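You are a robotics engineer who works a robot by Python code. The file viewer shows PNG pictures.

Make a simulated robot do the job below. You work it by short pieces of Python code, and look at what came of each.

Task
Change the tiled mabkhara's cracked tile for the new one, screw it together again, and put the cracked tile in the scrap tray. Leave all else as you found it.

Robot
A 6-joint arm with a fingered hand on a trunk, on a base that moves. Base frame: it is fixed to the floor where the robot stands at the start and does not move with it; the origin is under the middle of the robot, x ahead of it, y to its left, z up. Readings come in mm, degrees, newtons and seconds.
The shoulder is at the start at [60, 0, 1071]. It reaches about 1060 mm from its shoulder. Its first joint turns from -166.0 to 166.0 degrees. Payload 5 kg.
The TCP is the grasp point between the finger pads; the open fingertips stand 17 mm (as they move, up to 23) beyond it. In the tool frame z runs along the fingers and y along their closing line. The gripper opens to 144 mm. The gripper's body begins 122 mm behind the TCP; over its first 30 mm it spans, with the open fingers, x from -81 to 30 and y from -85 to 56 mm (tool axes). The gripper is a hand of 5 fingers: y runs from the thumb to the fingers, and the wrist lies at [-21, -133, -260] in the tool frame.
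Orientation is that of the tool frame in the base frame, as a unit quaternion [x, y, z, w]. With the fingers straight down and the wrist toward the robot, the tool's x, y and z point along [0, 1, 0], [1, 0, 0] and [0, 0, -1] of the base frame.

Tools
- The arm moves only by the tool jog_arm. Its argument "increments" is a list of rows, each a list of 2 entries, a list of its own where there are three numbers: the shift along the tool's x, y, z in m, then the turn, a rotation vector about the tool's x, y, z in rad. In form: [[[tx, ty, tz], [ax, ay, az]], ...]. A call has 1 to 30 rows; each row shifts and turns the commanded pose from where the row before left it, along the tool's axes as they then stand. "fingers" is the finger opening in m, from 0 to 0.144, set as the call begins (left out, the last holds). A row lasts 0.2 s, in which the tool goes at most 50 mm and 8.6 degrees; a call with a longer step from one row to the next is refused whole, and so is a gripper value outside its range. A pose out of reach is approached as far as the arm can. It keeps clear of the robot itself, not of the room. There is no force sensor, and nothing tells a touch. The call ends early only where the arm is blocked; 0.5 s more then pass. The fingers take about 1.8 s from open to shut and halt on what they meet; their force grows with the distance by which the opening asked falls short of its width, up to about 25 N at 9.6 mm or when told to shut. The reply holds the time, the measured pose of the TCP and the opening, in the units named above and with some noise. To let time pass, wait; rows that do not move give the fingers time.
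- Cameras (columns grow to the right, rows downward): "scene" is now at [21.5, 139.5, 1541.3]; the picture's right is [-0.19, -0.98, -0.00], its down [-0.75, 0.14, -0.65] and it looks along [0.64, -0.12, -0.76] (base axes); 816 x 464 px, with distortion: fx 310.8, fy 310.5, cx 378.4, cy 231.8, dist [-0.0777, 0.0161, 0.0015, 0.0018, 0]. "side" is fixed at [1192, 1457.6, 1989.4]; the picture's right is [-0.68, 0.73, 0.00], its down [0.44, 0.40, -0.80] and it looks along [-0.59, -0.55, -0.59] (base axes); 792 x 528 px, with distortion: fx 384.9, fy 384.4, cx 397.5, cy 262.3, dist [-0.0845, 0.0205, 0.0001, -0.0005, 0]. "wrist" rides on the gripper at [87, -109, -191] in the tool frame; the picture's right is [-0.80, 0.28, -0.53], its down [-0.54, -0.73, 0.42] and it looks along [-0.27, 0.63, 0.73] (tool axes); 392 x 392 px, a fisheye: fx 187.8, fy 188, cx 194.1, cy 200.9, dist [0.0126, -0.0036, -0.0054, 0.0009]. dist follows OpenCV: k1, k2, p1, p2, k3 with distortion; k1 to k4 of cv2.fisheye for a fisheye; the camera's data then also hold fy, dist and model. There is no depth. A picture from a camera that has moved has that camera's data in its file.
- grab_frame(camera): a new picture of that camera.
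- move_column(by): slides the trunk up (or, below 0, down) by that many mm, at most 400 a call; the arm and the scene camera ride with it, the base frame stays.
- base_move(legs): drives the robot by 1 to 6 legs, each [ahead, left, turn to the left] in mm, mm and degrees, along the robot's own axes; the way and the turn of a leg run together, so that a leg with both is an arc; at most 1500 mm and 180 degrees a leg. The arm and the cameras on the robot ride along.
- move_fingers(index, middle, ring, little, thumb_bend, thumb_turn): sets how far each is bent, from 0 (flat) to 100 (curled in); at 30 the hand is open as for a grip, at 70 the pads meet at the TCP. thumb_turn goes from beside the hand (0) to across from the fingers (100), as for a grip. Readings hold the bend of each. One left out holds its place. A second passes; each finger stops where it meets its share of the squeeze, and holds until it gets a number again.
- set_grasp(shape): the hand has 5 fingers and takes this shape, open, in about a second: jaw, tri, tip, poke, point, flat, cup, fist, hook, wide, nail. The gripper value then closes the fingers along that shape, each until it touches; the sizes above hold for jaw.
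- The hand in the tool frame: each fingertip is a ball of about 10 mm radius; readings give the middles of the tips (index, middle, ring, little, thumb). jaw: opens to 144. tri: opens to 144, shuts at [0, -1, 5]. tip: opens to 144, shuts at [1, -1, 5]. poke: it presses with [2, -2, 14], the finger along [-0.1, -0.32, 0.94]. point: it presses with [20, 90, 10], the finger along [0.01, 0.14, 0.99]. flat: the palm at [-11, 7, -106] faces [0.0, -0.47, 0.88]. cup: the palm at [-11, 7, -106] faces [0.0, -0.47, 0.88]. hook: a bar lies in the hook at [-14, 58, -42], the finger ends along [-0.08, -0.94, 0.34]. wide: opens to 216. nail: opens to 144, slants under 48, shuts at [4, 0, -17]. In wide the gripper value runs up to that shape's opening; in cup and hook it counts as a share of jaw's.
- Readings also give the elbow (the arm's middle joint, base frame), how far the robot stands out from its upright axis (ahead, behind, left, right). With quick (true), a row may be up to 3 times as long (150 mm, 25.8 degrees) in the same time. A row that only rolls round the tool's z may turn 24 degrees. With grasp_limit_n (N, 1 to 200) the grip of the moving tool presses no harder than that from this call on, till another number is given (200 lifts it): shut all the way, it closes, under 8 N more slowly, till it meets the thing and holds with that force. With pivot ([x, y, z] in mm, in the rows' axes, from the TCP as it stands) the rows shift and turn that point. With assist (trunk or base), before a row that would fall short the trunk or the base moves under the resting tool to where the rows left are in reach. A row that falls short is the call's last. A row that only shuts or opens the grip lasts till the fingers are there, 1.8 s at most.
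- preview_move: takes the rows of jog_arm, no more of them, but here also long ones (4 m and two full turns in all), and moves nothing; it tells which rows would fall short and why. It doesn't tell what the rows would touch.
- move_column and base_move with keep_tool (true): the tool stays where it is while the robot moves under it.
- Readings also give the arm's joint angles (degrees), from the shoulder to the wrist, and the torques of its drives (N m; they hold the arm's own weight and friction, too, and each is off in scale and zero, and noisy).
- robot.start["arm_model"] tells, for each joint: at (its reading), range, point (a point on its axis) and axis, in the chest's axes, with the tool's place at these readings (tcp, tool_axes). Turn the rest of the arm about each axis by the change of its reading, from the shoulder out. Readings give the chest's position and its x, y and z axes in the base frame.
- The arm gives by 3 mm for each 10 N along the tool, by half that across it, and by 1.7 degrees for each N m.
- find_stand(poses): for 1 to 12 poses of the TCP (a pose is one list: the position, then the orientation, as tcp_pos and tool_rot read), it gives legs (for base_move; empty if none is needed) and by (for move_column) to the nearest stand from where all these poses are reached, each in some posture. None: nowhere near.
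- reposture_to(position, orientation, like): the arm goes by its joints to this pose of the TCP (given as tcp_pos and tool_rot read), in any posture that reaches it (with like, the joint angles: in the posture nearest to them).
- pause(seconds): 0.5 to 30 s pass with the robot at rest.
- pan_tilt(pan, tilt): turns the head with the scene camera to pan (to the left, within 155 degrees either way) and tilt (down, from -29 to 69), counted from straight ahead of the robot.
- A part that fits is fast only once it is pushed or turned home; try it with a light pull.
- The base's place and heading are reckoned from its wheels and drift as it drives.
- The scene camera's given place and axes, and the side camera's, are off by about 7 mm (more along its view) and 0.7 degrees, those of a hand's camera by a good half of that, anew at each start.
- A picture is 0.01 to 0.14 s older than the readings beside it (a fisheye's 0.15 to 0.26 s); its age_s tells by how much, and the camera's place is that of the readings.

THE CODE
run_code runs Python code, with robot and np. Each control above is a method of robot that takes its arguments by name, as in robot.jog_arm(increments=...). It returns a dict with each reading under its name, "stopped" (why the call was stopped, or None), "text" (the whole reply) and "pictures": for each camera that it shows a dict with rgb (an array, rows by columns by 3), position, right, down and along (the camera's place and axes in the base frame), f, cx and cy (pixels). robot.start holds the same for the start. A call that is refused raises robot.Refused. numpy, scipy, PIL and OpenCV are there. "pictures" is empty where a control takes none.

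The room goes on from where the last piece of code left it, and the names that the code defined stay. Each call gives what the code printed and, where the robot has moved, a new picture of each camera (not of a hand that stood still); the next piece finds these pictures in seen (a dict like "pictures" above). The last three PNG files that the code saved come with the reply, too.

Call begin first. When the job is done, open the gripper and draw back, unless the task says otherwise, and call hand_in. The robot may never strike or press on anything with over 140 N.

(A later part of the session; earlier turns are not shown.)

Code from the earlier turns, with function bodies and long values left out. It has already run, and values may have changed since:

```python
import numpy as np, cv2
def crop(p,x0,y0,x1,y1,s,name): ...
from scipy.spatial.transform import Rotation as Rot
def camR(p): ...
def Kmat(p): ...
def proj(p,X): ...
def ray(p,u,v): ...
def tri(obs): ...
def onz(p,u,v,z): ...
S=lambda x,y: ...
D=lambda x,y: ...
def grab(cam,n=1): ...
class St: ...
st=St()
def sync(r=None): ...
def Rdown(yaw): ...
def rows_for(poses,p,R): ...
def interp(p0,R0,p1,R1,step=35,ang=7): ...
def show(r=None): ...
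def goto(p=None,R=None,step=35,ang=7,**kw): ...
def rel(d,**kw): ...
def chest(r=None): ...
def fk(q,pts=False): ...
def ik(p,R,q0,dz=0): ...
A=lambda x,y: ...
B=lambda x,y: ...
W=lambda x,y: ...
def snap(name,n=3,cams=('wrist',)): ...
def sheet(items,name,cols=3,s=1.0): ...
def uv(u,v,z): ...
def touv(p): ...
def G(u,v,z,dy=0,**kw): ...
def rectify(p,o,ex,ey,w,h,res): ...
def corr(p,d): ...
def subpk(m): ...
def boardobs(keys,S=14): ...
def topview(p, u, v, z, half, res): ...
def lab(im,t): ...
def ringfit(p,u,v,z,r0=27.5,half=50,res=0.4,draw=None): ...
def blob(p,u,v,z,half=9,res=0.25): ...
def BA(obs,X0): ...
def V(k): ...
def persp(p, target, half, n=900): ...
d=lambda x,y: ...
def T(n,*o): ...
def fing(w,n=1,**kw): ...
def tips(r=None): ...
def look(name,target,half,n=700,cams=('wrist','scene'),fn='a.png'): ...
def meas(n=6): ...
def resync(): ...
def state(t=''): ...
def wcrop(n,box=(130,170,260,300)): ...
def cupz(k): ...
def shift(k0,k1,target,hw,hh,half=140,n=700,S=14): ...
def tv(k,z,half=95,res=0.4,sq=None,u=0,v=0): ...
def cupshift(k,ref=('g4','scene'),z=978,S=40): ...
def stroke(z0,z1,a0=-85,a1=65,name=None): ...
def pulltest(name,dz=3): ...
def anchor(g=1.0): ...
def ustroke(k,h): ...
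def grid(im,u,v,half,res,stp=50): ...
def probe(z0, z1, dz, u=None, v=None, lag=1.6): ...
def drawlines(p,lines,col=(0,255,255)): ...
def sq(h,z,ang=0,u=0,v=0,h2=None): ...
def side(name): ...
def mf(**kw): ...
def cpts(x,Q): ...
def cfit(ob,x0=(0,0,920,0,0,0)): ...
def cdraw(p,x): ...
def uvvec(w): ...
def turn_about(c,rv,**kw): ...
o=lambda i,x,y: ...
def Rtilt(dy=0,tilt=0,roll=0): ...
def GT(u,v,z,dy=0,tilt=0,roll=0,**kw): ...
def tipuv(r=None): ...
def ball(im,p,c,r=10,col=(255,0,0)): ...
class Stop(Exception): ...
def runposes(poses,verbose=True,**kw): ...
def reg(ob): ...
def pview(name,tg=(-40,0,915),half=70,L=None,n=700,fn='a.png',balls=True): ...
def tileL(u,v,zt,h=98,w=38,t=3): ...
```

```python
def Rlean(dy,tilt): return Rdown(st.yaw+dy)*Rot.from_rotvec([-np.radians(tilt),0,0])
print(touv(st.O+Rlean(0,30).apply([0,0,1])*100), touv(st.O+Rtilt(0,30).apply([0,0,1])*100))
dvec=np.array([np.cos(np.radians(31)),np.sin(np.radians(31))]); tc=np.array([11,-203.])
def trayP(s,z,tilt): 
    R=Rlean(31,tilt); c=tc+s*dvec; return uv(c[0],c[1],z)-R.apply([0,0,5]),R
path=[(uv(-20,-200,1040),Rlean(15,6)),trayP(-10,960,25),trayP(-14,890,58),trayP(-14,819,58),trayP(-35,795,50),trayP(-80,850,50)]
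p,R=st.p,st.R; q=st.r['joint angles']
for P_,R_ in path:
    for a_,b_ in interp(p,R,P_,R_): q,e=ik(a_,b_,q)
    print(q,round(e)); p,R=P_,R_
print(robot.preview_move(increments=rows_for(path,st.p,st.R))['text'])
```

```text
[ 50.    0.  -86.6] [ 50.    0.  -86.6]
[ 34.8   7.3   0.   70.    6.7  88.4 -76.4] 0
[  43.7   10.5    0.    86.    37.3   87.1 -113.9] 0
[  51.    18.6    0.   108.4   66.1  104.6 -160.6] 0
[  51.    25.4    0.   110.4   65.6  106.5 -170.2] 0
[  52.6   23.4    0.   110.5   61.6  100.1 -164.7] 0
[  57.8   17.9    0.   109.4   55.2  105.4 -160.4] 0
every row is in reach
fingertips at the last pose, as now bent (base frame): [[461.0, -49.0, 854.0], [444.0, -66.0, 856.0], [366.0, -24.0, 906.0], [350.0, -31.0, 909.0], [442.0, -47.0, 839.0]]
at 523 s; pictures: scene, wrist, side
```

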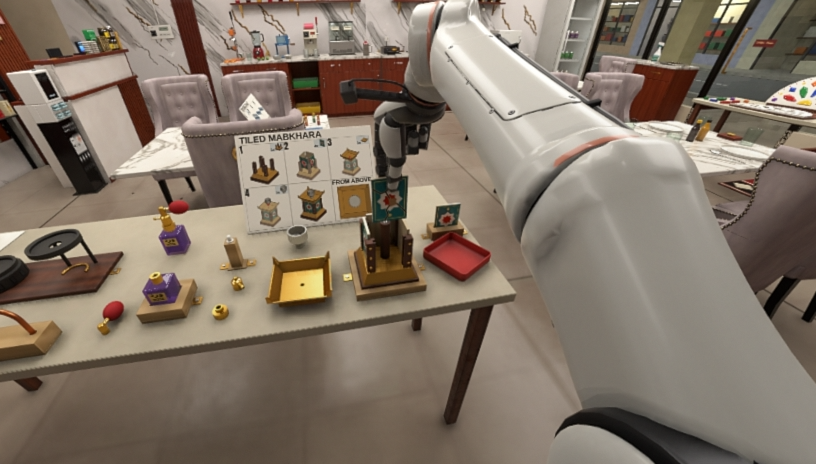

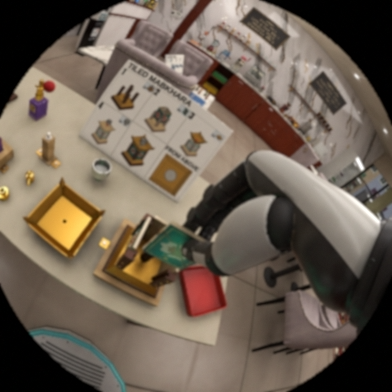

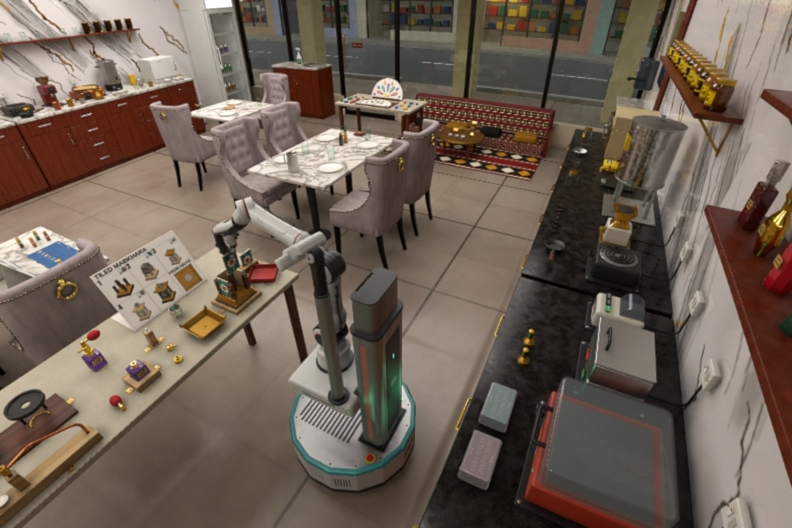

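```python
TD=24; dvec=np.array([np.cos(np.radians(TD)),np.sin(np.radians(TD))])
def trayP(s,z,tilt): 
    R=Rlean(TD,tilt); c=tc+s*dvec; return uv(c[0],c[1],z)-R.apply([0,0,5]),R
fing(0,1,grasp_limit_n=22)
goto(uv(-30,-200,1045),Rlean(12,6),step=18); goto(*trayP(-16,960,25),step=18,ang=4); goto(*trayP(-18,890,58),step=15,ang=4); anchor(0.5)
goto(*trayP(-18,850,58),step=10); tips()
snap('y0',3,('wrist','scene','side'))
ps=[persp(V(('y0',c)),(11,-203,800),130,640) for c in ['wrist','scene','side']]
sheet([p['rgb'] for p in ps],'a.png',3)
```

```text
t 526.7 tcp [497.2, -68.8, 1044.4] err [ 0.9 -0.9 -0.6] [ 0.2 -0.2 -0.1] w 3.3 q [34.8, 4.8, 0.0, 72.5, 6.1, 86.6, -73.0] stop None
t 529.1 tcp [493.4, -93.1, 962.9] err [ 0.9  1.1 -1.6] [0.3 0.2 0. ] w 3.3 q [43.2, 5.1, 0.0, 92.6, 40.3, 78.1, -108.0] stop None
t 531.3 tcp [489.8, -91.5, 890.8] err [-0.1 -0.5 -1.8] [ 0.1 -0.  -0.2] w 3.3 q [50.7, 13.2, 0.0, 116.3, 74.3, 97.5, -161.0] stop None
t 532.4 tcp [491.4, -90.2, 851.9] err [ 1.5  0.8 -0.7] [ 0.1 -0.   0.5] w 2.7 q [50.8, 17.3, 0.0, 117.2, 73.5, 99.7, -166.6] stop None
tri 2.7 [70.0, 70.0, 100.0, 100.0, 69.0, 100.0] [[12.4, 10.1, 5.4], [-12.2, 10.5, 5.1], [-35.9, -6.1, -92.9], [-52.5, -8.2, -100.6], [0.1, -11.1, 3.2]]
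at 533 s; pictures: scene, wrist, side, a.png
```

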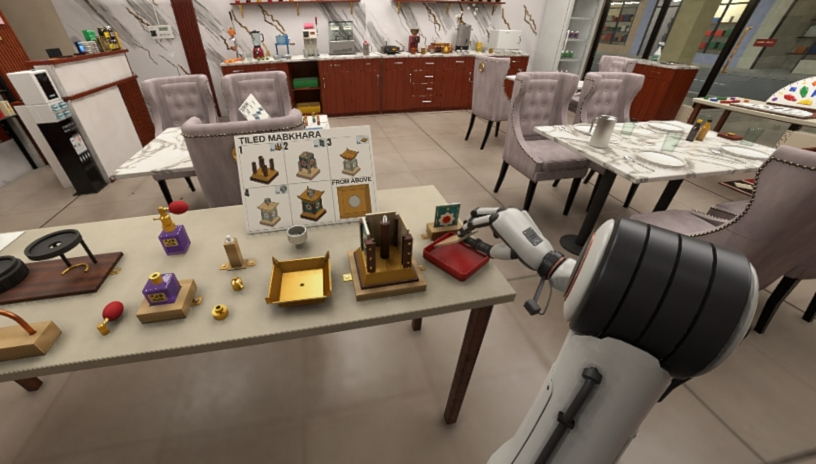

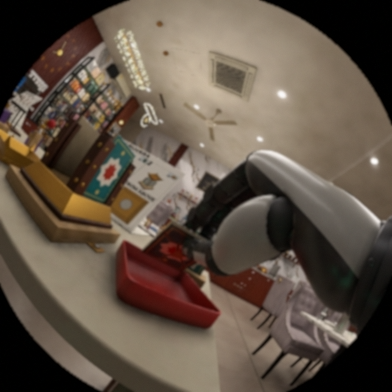

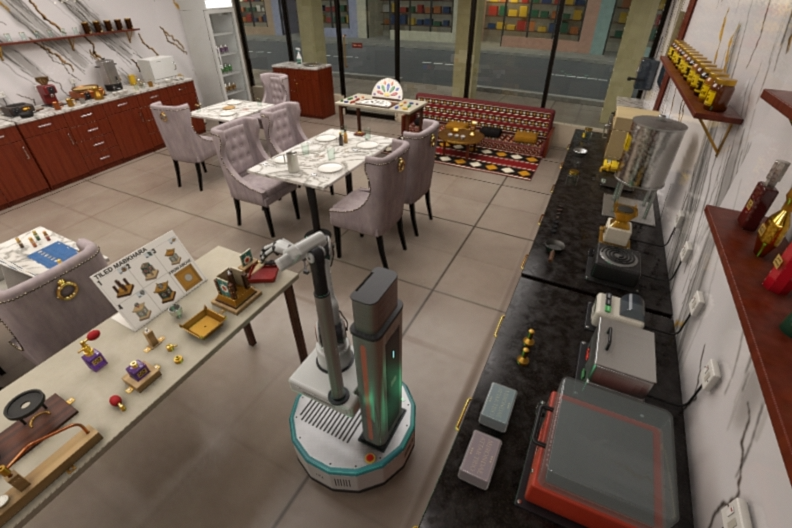

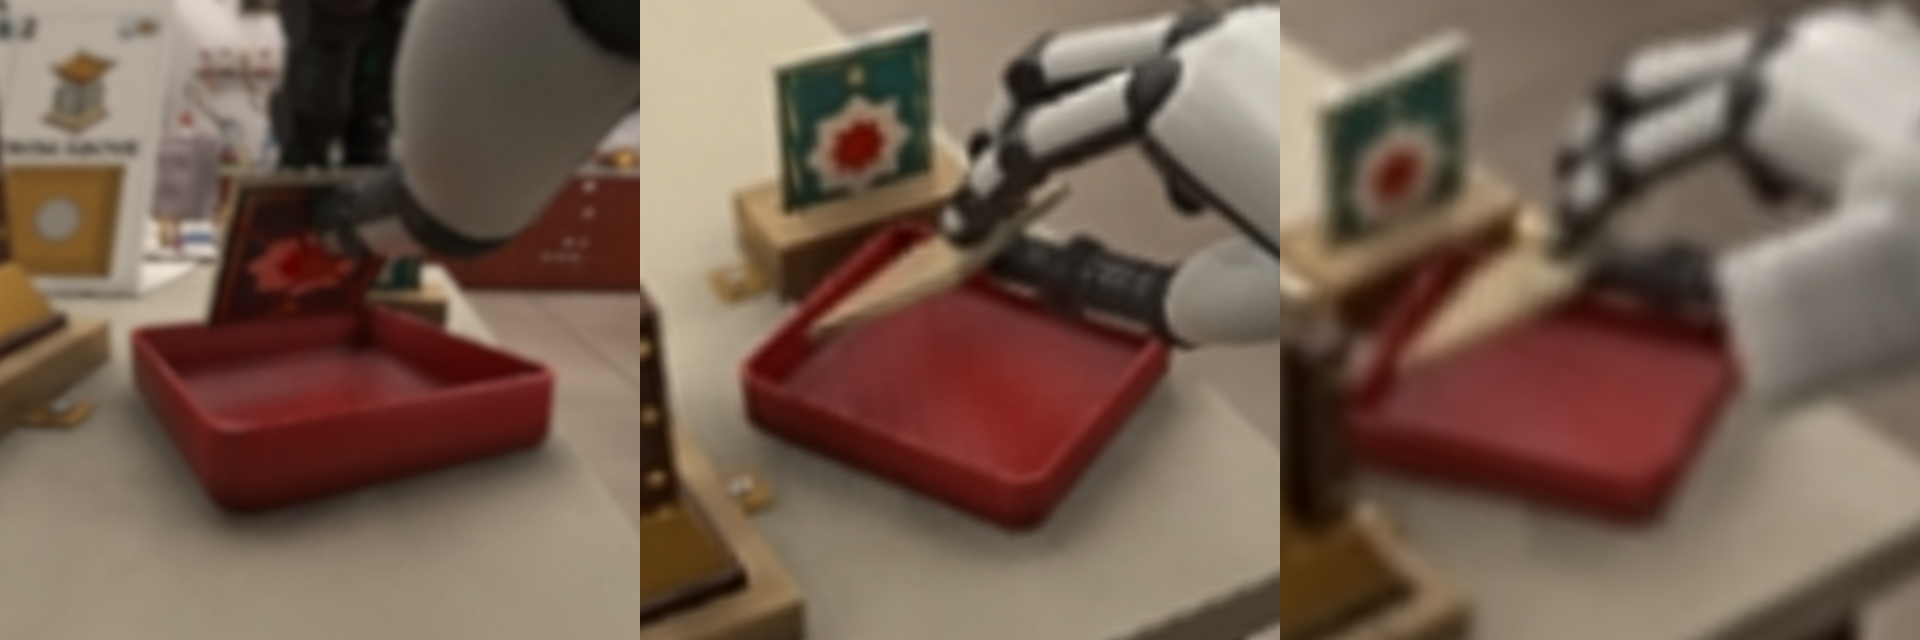

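```python
c1=T('botL',(ps[0],208,325),(ps[1],812-640,338),(ps[2],1402-1280,368))
c2=T('topL',(ps[0],236,180),(ps[1],1012-640,242))
for c in (c1,c2):
    d=c[:2]-tc; print('along31',d@[.857,.515],'left',d@[-.515,.857])
print(np.degrees(np.arctan2(np.linalg.norm((c1-c2)[:2]),(c2-c1)[2])),np.linalg.norm(c1-c2))
```

```text
botL [  54.4 -145.7  782.9] 23.5
topL [ -42.1 -188.5  863.9] 25.6
along31 66.6725076260035 left 26.767606556553364
along31 -38.01652778585707 left 39.73538266207381
52.501513378366525 132.98512666907786
at 533 s; pictures: none, as the robot has not moved
```

```python
def leanTile(al,dy=TD):
    t=tipuv(); c=(t[0]+t[1])/4+t[2]/2; d=np.array([np.cos(np.radians(dy)),np.sin(np.radians(dy)),0]); l=np.array([-d[1],d[0],0])
    dn=d*np.sin(np.radians(al))+np.array([0,0,-np.cos(np.radians(al))])
    return [c-12*dn+37*l,c+86*dn+37*l,c+86*dn-37*l,c-12*dn-37*l,c-12*dn+37*l]
trayL=[sq(69,784,31,11,-203,64.5)]
ims=[]
for p in ps:
    q=dict(p); q['rgb']=drawlines(p,[leanTile(45)]+trayL); ims.append(drawlines(q,[leanTile(55)],(255,255,0)))
sheet(ims,'a.png',3)
```

```text
at 533 s; pictures: a.png
```

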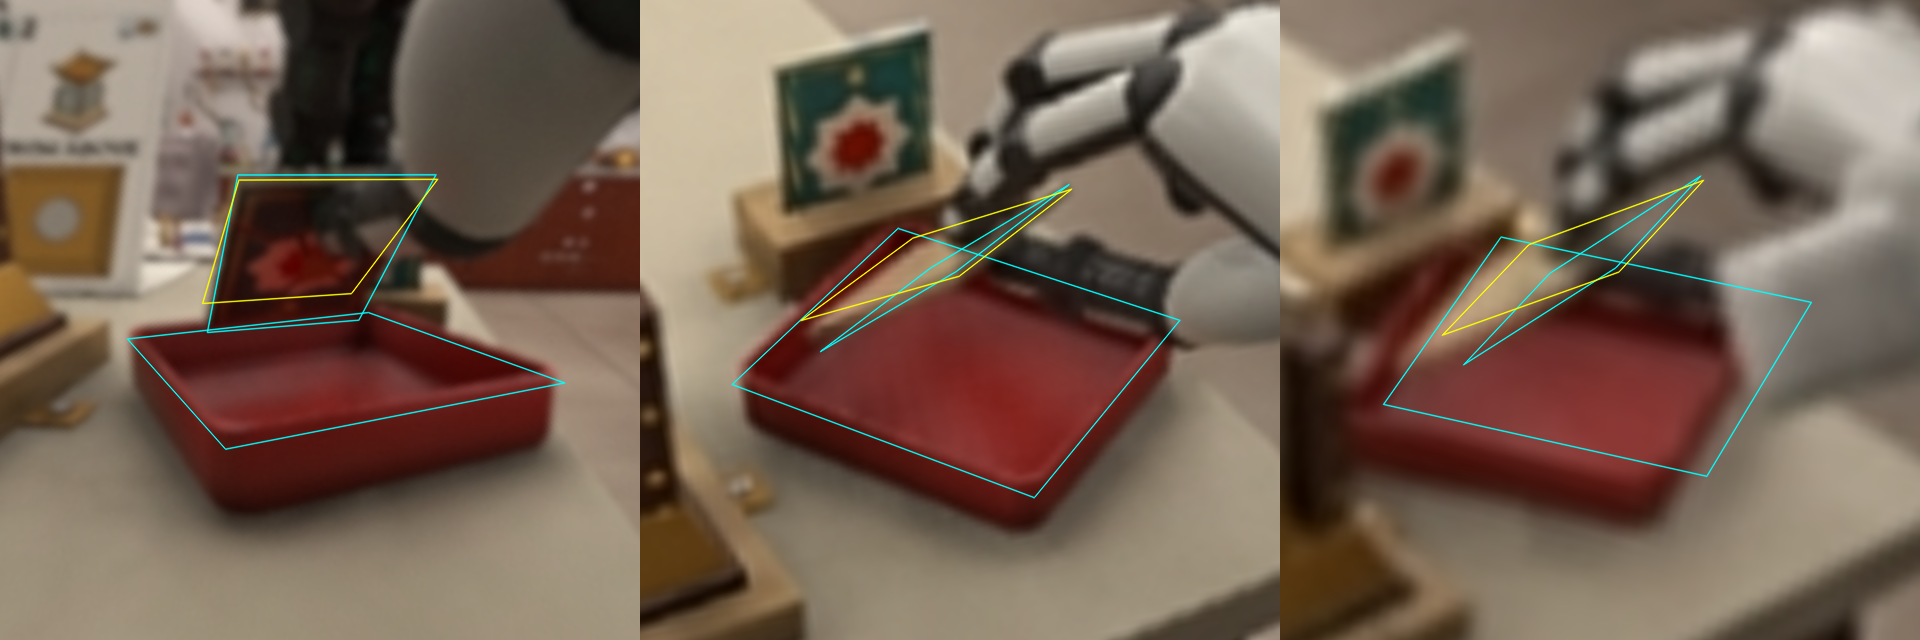

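```python
goto(*trayP(-10,832,58),step=6); goto(*trayP(-10,821,58),step=3); print(tipuv())
def thumbP(w,tilt,s,z):
    R=Rlean(TD,tilt); c=tc+s*dvec; return uv(c[0],c[1],z)-R.apply([0,-(w/2+10.5),4]),R
ims=[]
def shot(n): snap(n,2,('scene','wrist')); ims.append(persp(V((n,'scene')),(11,-203,790),110,480)['rgb']); ims.append(persp(V((n,'wrist')),(11,-203,790),110,480)['rgb'])
shot('y1')
fing(12,2); print(tipuv()); goto(*thumbP(12,54,-19,807),step=3,ang=3); shot('y2')
fing(20,2); goto(*thumbP(20,44,-23,800),step=3,ang=3); print(tipuv()); shot('y3')
sheet(ims[0::2]+ims[1::2],'a.png',3)
```

```text
t 534.0 tcp [497.4, -96.6, 832.0] err [ 2.5  0.6 -2.6] [ 0.3 -0.1  0.5] w 2.7 q [49.8, 19.6, 0.0, 117.2, 74.6, 99.5, -169.0] stop None
t 535.1 tcp [496.7, -97.0, 823.0] err [ 1.8  0.2 -0.6] [ 0.1 -0.   0.5] w 2.7 q [49.8, 20.7, 0.0, 117.4, 74.6, 100.0, -170.5] stop None
[[   2.1 -191.6  828.7]
 [  12.  -213.8  828.5]
 [  -4.7 -208.2  811.9]]
[[   4.7 -191.3  831.7]
 [  13.7 -213.2  832. ]
 [  -7.5 -208.5  806.8]]
t 537.9 tcp [497.1, -98.3, 821.0] err [ 1.1  0.3 -1.7] [ 0.1 -0.2  0.8] w 11.9 q [49.3, 19.1, 0.0, 116.7, 73.9, 95.2, -165.8] stop None
t 540.8 tcp [497.9, -99.6, 816.0] err [ 1.   0.1 -1.1] [ 0.1 -0.1  0.3] w 20.4 q [47.7, 15.0, 0.0, 114.8, 70.8, 83.3, -152.9] stop None
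[[  13.  -187.9  825.4]
 [  22.6 -210.5  825.1]
 [ -10.8 -211.9  797.8]]
at 541 s; pictures: scene, wrist, side, a.png
```

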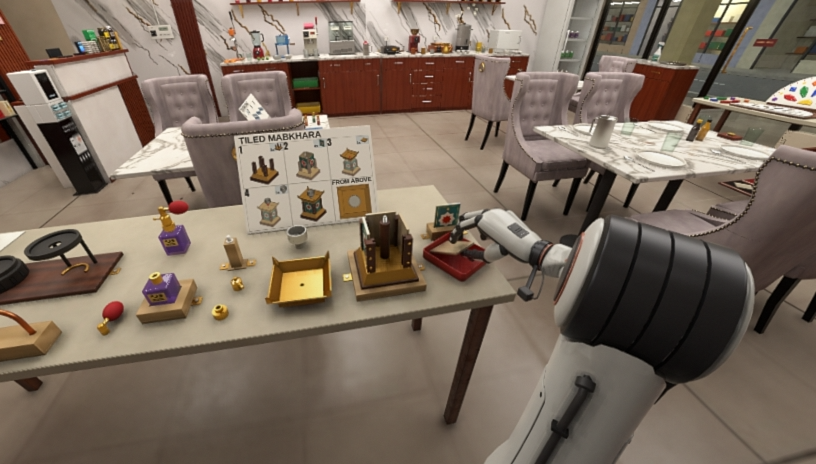

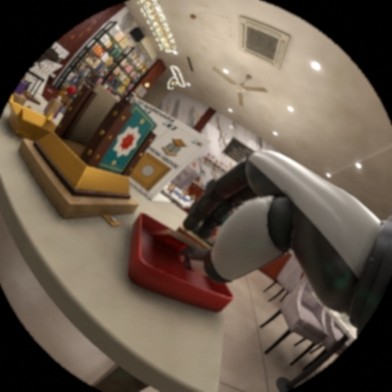

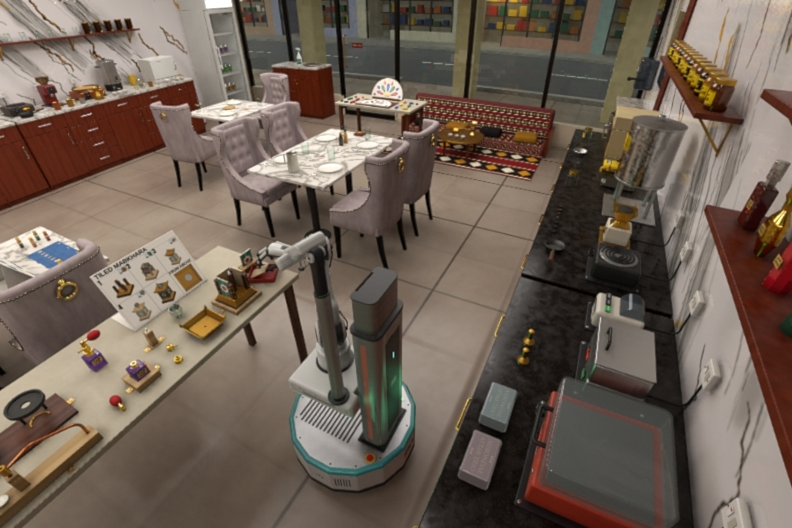

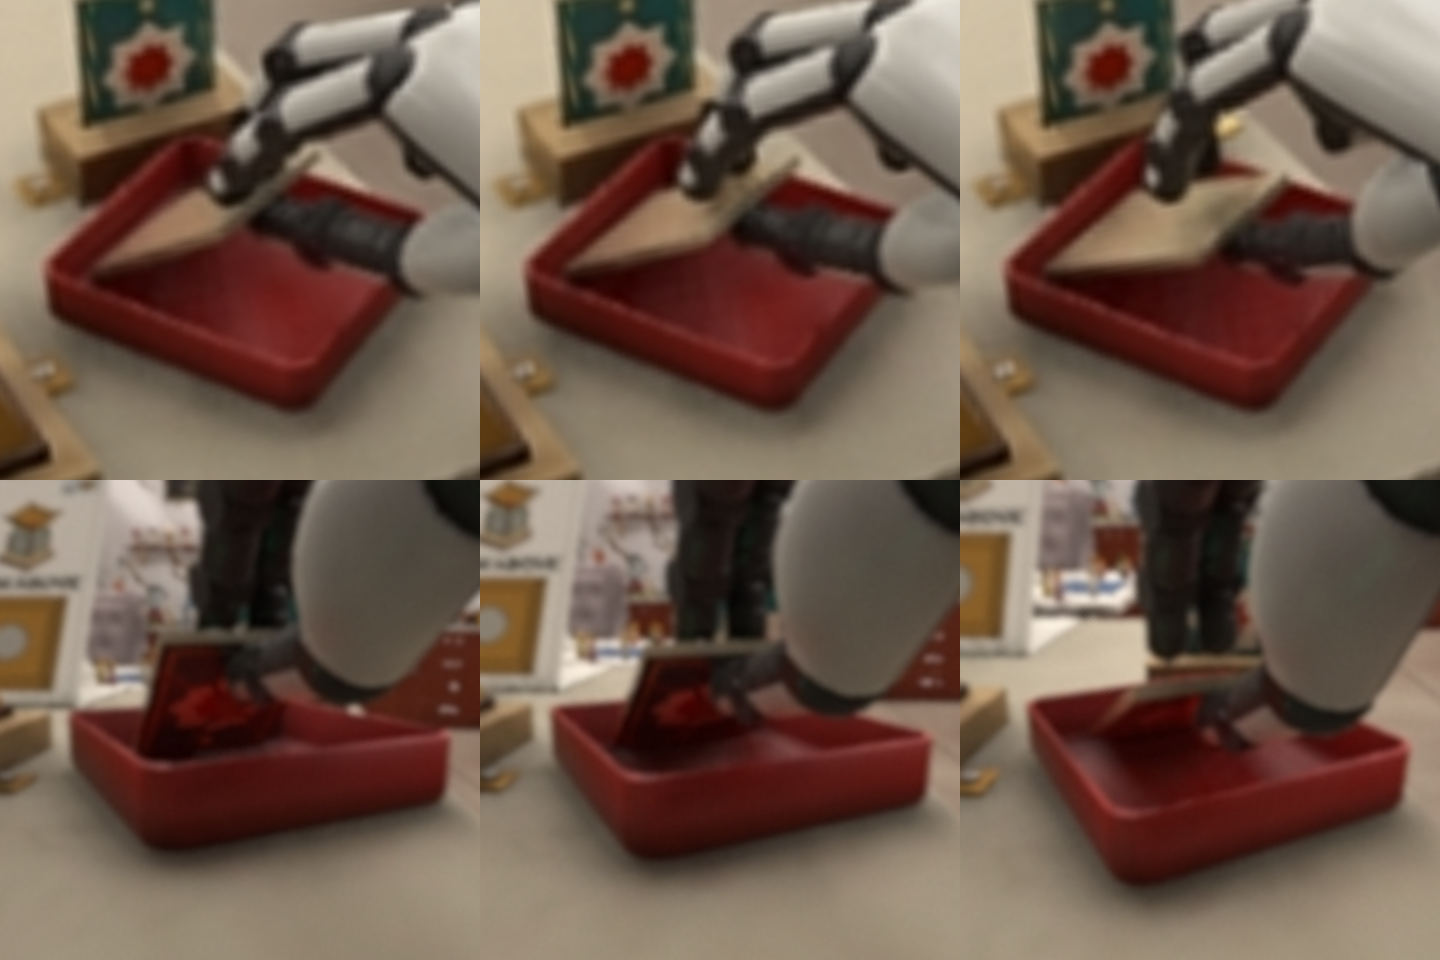

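```python
ims=[]; anchor(0.5)
fing(28,2); goto(*thumbP(28,32,-27,793),step=3,ang=3)
fing(38,2); goto(*thumbP(38,20,-30,786),step=3,ang=3); shot('y4'); print(tipuv())
goto(*thumbP(38,10,-40,784),step=2,ang=2); shot('y5'); print(tipuv())
goto(*thumbP(38,6,-49,786),step=1.5,ang=2); shot('y6'); print(tipuv())
sheet(ims[0::2]+ims[1::2],'a.png',3)
```

```text
t 543.9 tcp [499.6, -101.4, 807.2] err [ 1.   0.4 -2.2] [ 0.1 -0.   0.1] w 26.4 q [44.4, 12.3, 0.0, 110.5, 62.5, 71.9, -136.6] stop None
t 546.5 tcp [501.0, -105.7, 799.6] err [-0.6 -0.2 -0.2] [0.3 0.2 0.3] w 38.1 q [40.0, 12.2, 0.0, 104.5, 49.1, 64.5, -118.8] stop None
[[  30.2 -182.3  803.6]
 [  39.2 -203.4  803.3]
 [ -17.4 -216.4  785.5]]
t 548.7 tcp [497.2, -98.5, 791.7] err [ 0.6  0.8 -1.4] [-0.   0.1  0.3] w 37.9 q [37.0, 12.7, 0.0, 99.9, 35.2, 63.1, -105.4] stop None
[[  22.5 -184.   790.6]
 [  31.4 -205.1  790.4]
 [ -28.8 -219.9  782.4]]
t 550.8 tcp [492.2, -93.2, 790.9] err [ 0.9 -0.5 -2.2] [-0.1 -0.1  0.3] w 36.6 q [36.3, 12.8, 0.0, 98.2, 29.4, 63.9, -100.8] stop None
[[  16.  -187.6  787.8]
 [  24.9 -208.7  787.6]
 [ -33.  -222.8  784.1]]
at 551 s; pictures: scene, wrist, side, a.png
```

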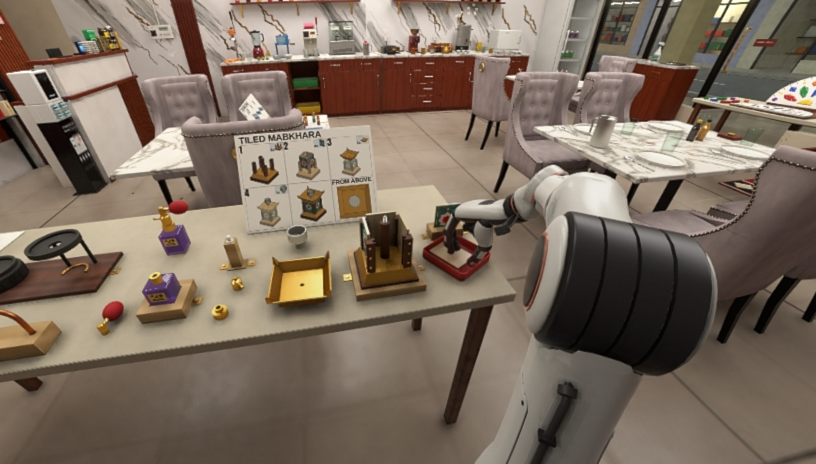

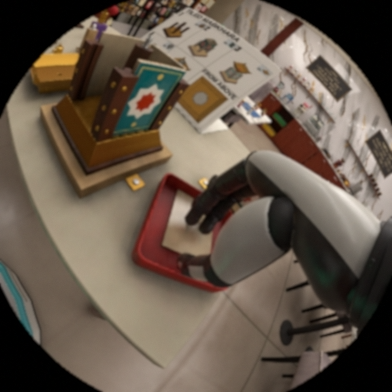

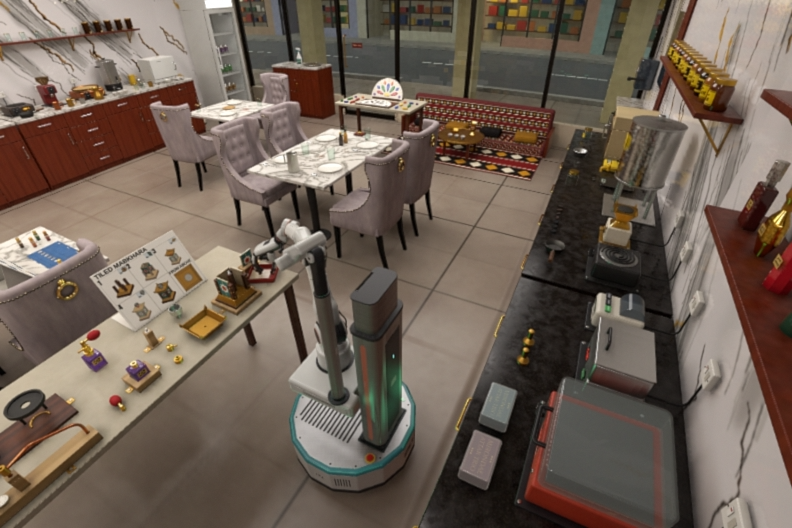

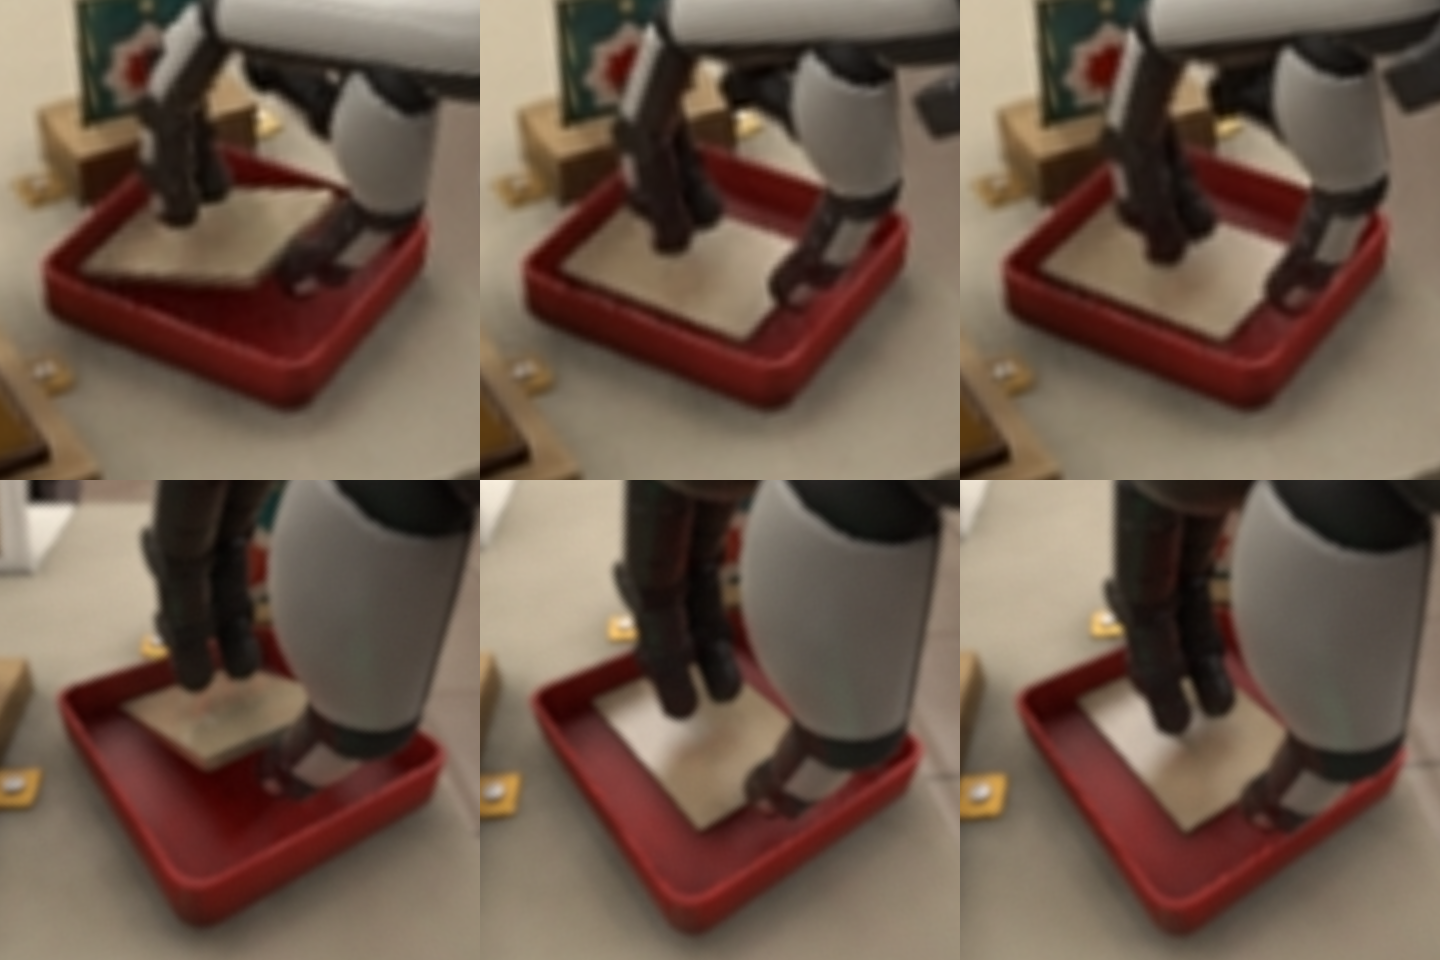

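```python
rel(uvvec((4,2,25)),step=5); G(-20,-200,900,15,step=20); G(0,-180,980,0,step=25); anchor(0.5)
G(62,-88,965,0); snap('e1',5,('wrist','scene'))
G(62,-125,965,0); snap('e2',5,('wrist',))
G(62,-52,965,0); snap('e3',5,('wrist',))
G(0,-160,975,25); snap('e4',5,('wrist','scene'))
def fine(k,z,u=-45,v=-1,half=65,res=0.14,gain=1.8):
    im=topview(V(k),u,v,z,half,res); im=np.clip(255*(im/255.)**(1/gain),0,255).astype(np.uint8)
    im=grid(im,u,v,half,res,10); h=im.shape[0]; return lab(im[h//4:3*h//4],k)
sheet([fine(k,901) for k in [('e1','wrist'),('e2','wrist'),('e3','wrist'),('e4','wrist'),('e4','scene'),('o2','wrist')]],'a.png',2)
```

```text
t 553.1 tcp [495.3, -95.3, 818.0] err [ 1.1  0.7 -0.1] [-0.1 -0.1  0.3] w 36.6 q [35.8, 12.1, 0.0, 95.5, 26.8, 66.5, -98.2] stop None
t 554.7 tcp [499.0, -79.0, 900.3] err [ 0.1 -1.4  0.3] [0.1 0.  0.1] w 36.6 q [32.4, 6.8, 0.0, 88.2, 10.0, 72.4, -76.3] stop None
t 556.0 tcp [524.4, -91.4, 979.8] err [ 1.1  0.5 -0.2] [0.3 0.  0.2] w 36.6 q [26.1, 5.4, 0.0, 78.7, -3.6, 74.5, -50.1] stop None
t 557.9 tcp [626.3, -129.7, 966.2] err [-1.7 -1.2  1.2] [ 0.  -0.1  0.2] w 36.6 q [13.8, 9.4, 0.0, 75.8, -9.4, 69.1, -35.2] stop None
t 559.4 tcp [590.8, -137.2, 964.0] err [-1.4  0.7 -1. ] [ 0.  -0.1  0.2] w 36.6 q [17.9, 11.2, 0.0, 73.8, -7.1, 70.4, -40.2] stop None
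t 560.9 tcp [662.6, -119.6, 965.4] err [-0.2 -0.2  0.4] [-0.1  0.2  0.1] w 36.6 q [9.6, 8.1, 0.0, 77.6, -11.9, 67.8, -29.9] stop None
t 562.6 tcp [541.5, -87.5, 976.2] err [-1.1 -0.7  1.2] [-0.4 -0.4  0.1] w 36.6 q [28.9, 11.0, 0.0, 72.7, 4.7, 88.4, -82.3] stop None
at 563 s; pictures: scene, wrist, side, a.png
```

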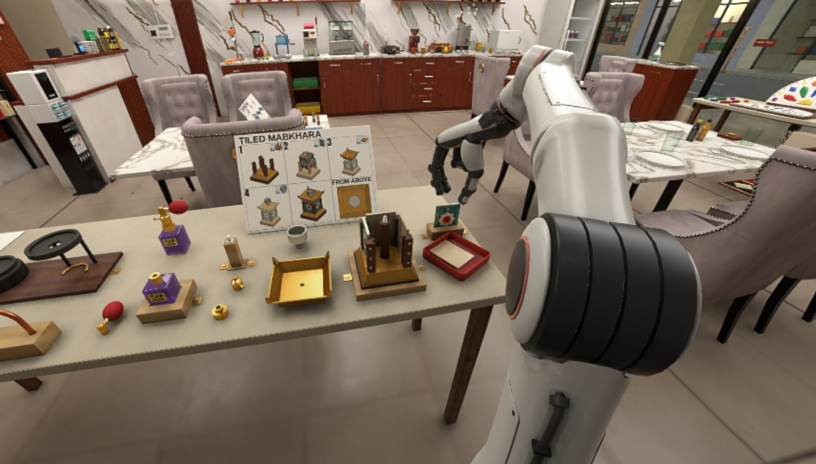

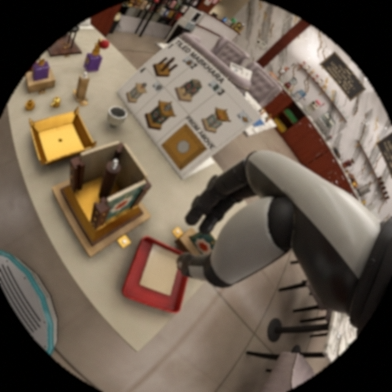

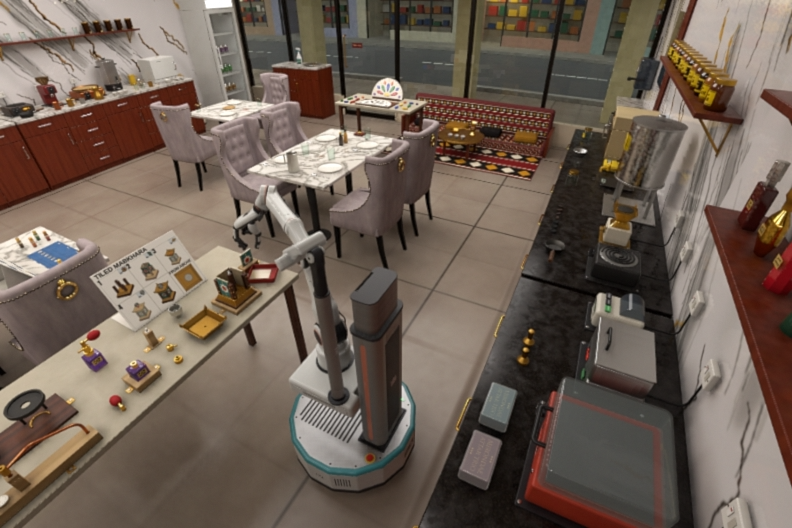

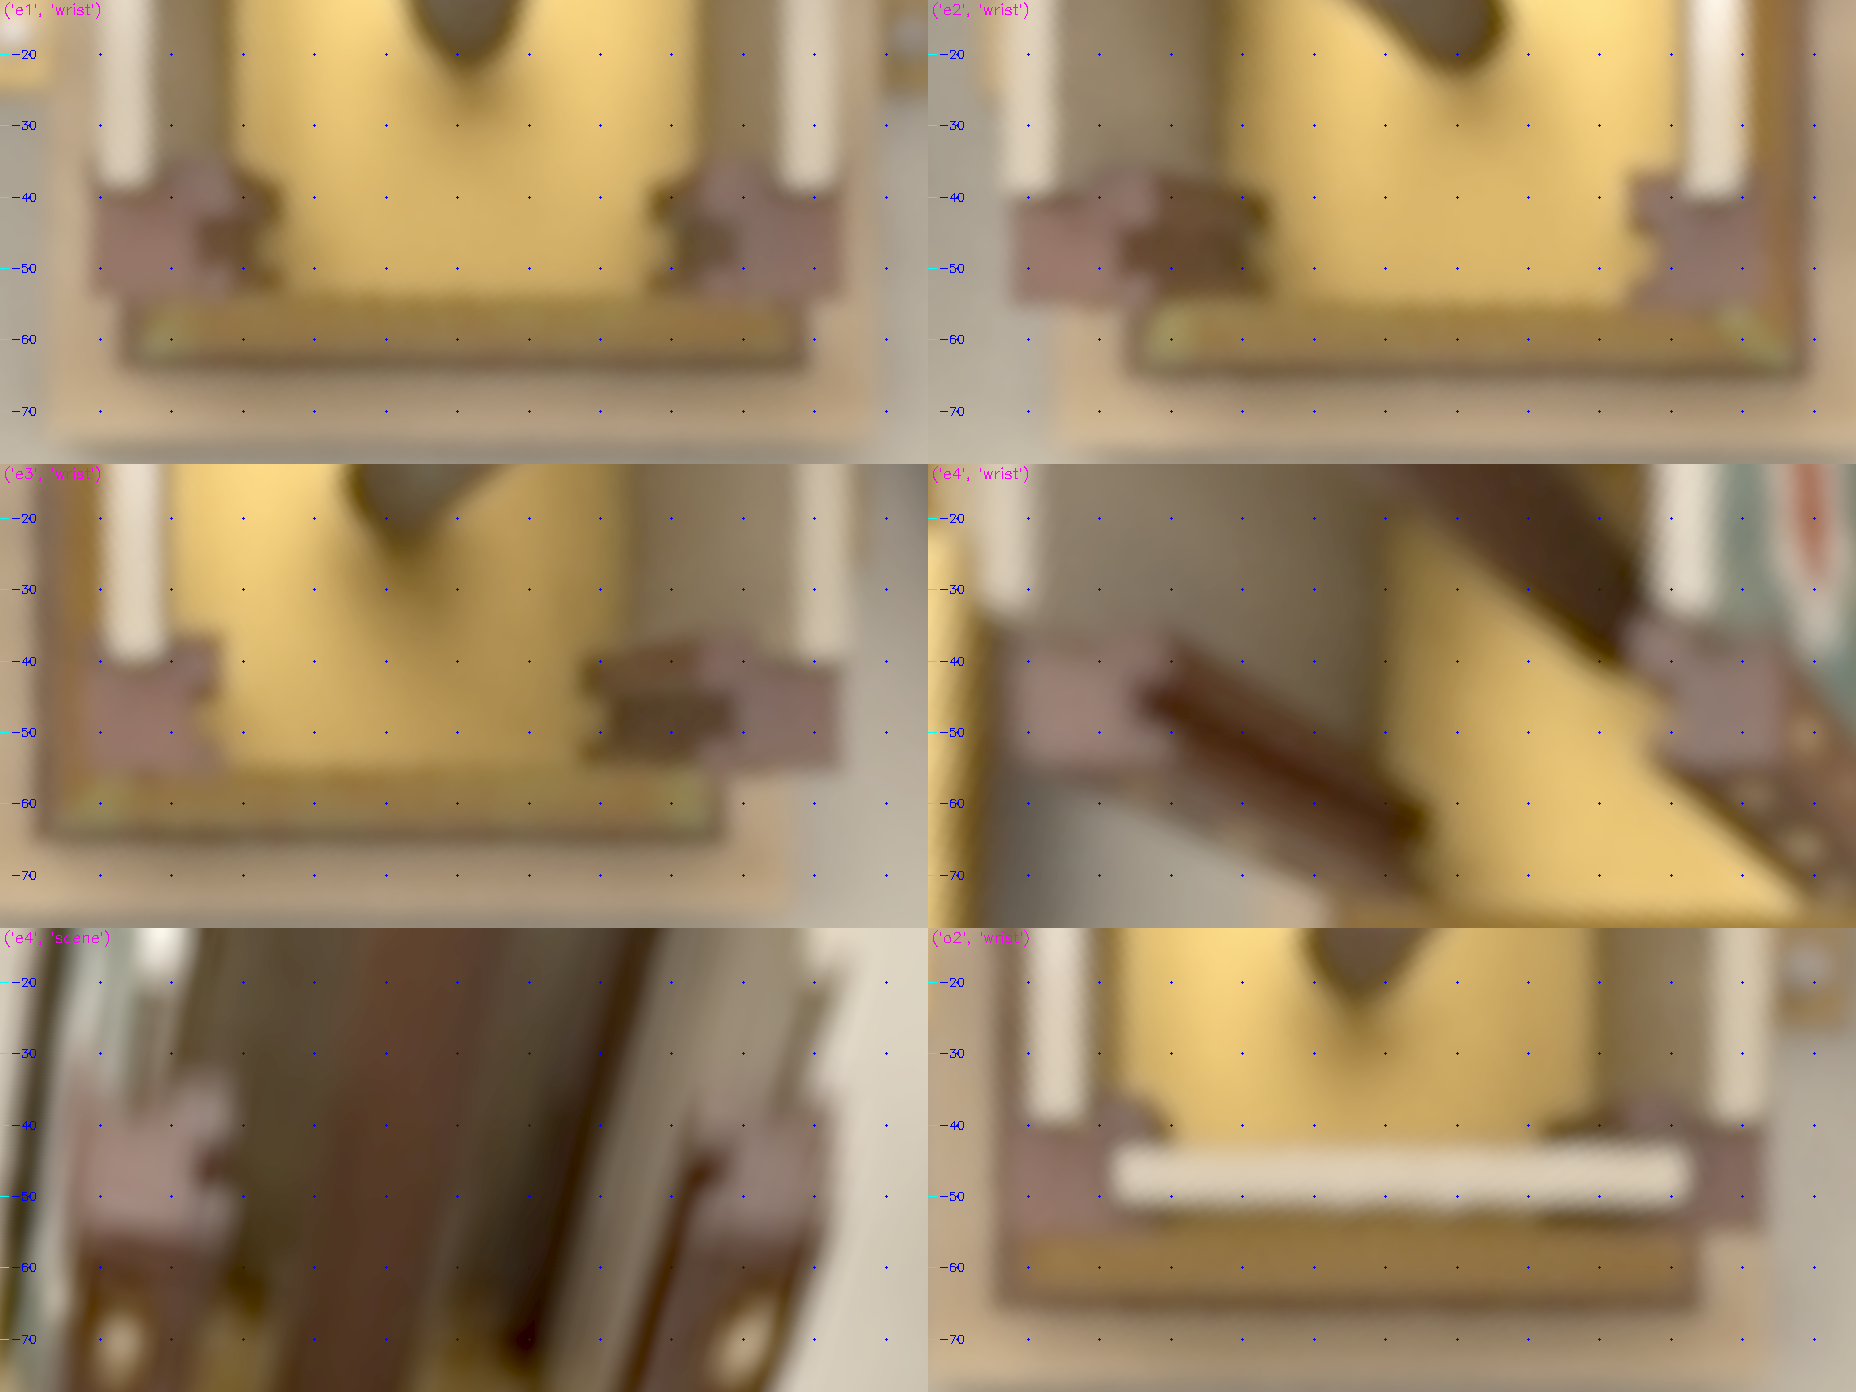

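```python
fing(30,2)
GT(60,-260,940,30,6); snap('n1',4,('wrist','scene'))
GT(200,-290,940,0,6); snap('n2',4,('wrist',))
GT(128.5,-214,900,0,6,step=15); snap('n3',4,('wrist','scene'))
pn=[persp(V(k),(128,-214,840),60,480) for k in [('n1','wrist'),('n2','wrist'),('n3','wrist'),('e4','scene')]]
sheet([p['rgb'] for p in pn]+[drawlines(p,tileL(128.5,-214,868,h=72,w=37)) for p in pn],'a.png',4)
```

```text
t 566.1 tcp [460.8, -171.4, 944.7] err [-0.2 -1.7 -0.3] [-0.1 -0.2 -0.1] w 28.6 q [36.0, 27.7, 0.0, 55.6, 10.3, 92.0, -96.3] stop None
STOPPED time_s: 568.2
tcp_pos: [467.4, -299.0, 944.1]
tool_rot: [0.988, 0.148, 0.006, 0.051]
width: 28.6
shape: tri
bend: [62.0, 62.0, 95.0, 96.0, 62.0, 100.0]
fingertips: [[12.0, 25.5, 5.6], [-12.5, 25.4, 6.3], [-34.5, -10.3, -78.9], [-50.7, -12.2, -88.2], [0.1, -26.9, 5.2]]
joint angles: [29.0, 52.3, 0.0, 15.2, -4.9, 89.1, -56.0]
joint torques: [-0.86, -38.42, -0.53, -15.21, 1.72, -1.45, 0.17]
elbow: [487.4, 204.0, 997.1]
out of reach, approached as far as the arm can: row 5 (row 5: the arm is stretched; short by 14.0 mm and 3.0 degrees)
joints allow a turn about the tool's z of: [60.0, 0.0]
trunk travel left (down, up): [-220.0, 370.0]
robot x, y, heading: [548.5, 555.8, -75.0]
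stands out: [882.0, 319.0, 319.0, 388.0]
chest position: [545.0, 554.2, 811.9]
chest axes: [[0.2582, -0.9661, -0.0016], [0.9661, 0.2582, 0.0006], [-0.0002, -0.0017, 1.0]]
head pan, tilt: [-12.0, 34.9]
t 568.2 tcp [467.4, -299.0, 944.1] err [-0.1 13.7 -0.9] [0.1 0.2 2.3] w 28.6 q [29.0, 52.3, 0.0, 15.2, -4.9, 89.1, -56.0] stop None
Traceback (most recent call last):
  File "code67", line 4, in <module>
    GT(200,-290,940,0,6); snap('n2',4,('wrist',))
    ~~^^^^^^^^^^^^^^^^^^
  File "code53", line 4, in GT
    R=Rtilt(dy,tilt,roll); return goto(uv(u,v,z)-R.apply([0,0,5]),R,**kw)
                                  ~~~~^^^^^^^^^^^^^^^^^^^^^^^^^^^^^^^^^^^
  File "code5", line 33, in goto
    return runposes(interp(st.p,st.R,p,R,step,ang),**kw)
  File "code54", line 6, in runposes
    if st.bad: raise Stop()
               ^^^^^^^^^^^^
Stop
at 568 s; pictures: scene, wrist, side
```

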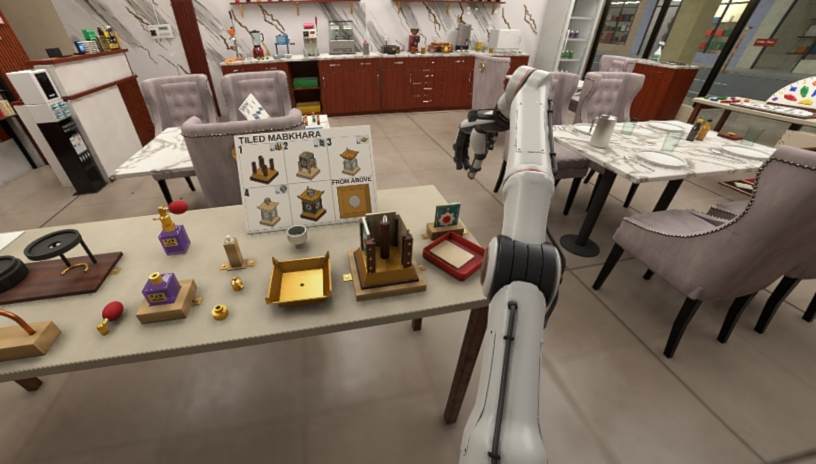

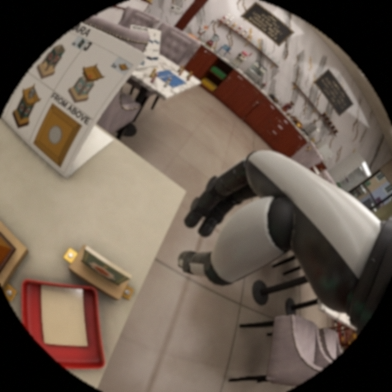

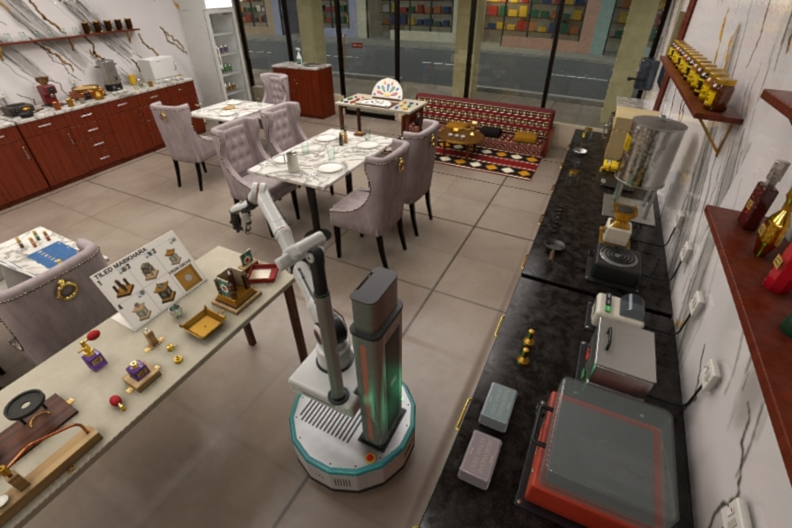

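```python
snap('n2',4,('wrist',))
GT(128.5,-214,930,0,6,step=20); anchor(0.7); GT(128.5,-214,895,0,6,step=15); snap('n3',4,('wrist','scene'))
pn=[persp(V(k),(128,-214,840),60,480) for k in [('n1','wrist'),('n2','wrist'),('n3','wrist'),('e4','scene')]]
sheet([p['rgb'] for p in pn]+[drawlines(p,tileL(128.5,-214,868,h=72,w=37)) for p in pn],'a.png',4)
```

```text
t 570.2 tcp [523.7, -224.6, 934.3] err [ 0.8 -0.3 -0.7] [-0.6  0.   0.1] w 28.6 q [25.0, 22.1, 0.0, 65.8, 4.3, 62.4, -48.6] stop None
t 571.3 tcp [522.4, -224.5, 899.3] err [-0.5 -0.2 -0.7] [-0.4 -0.1  0.3] w 28.6 q [25.1, 21.9, 0.0, 70.8, 7.4, 57.4, -49.5] stop None
at 572 s; pictures: scene, wrist, side, a.png
```

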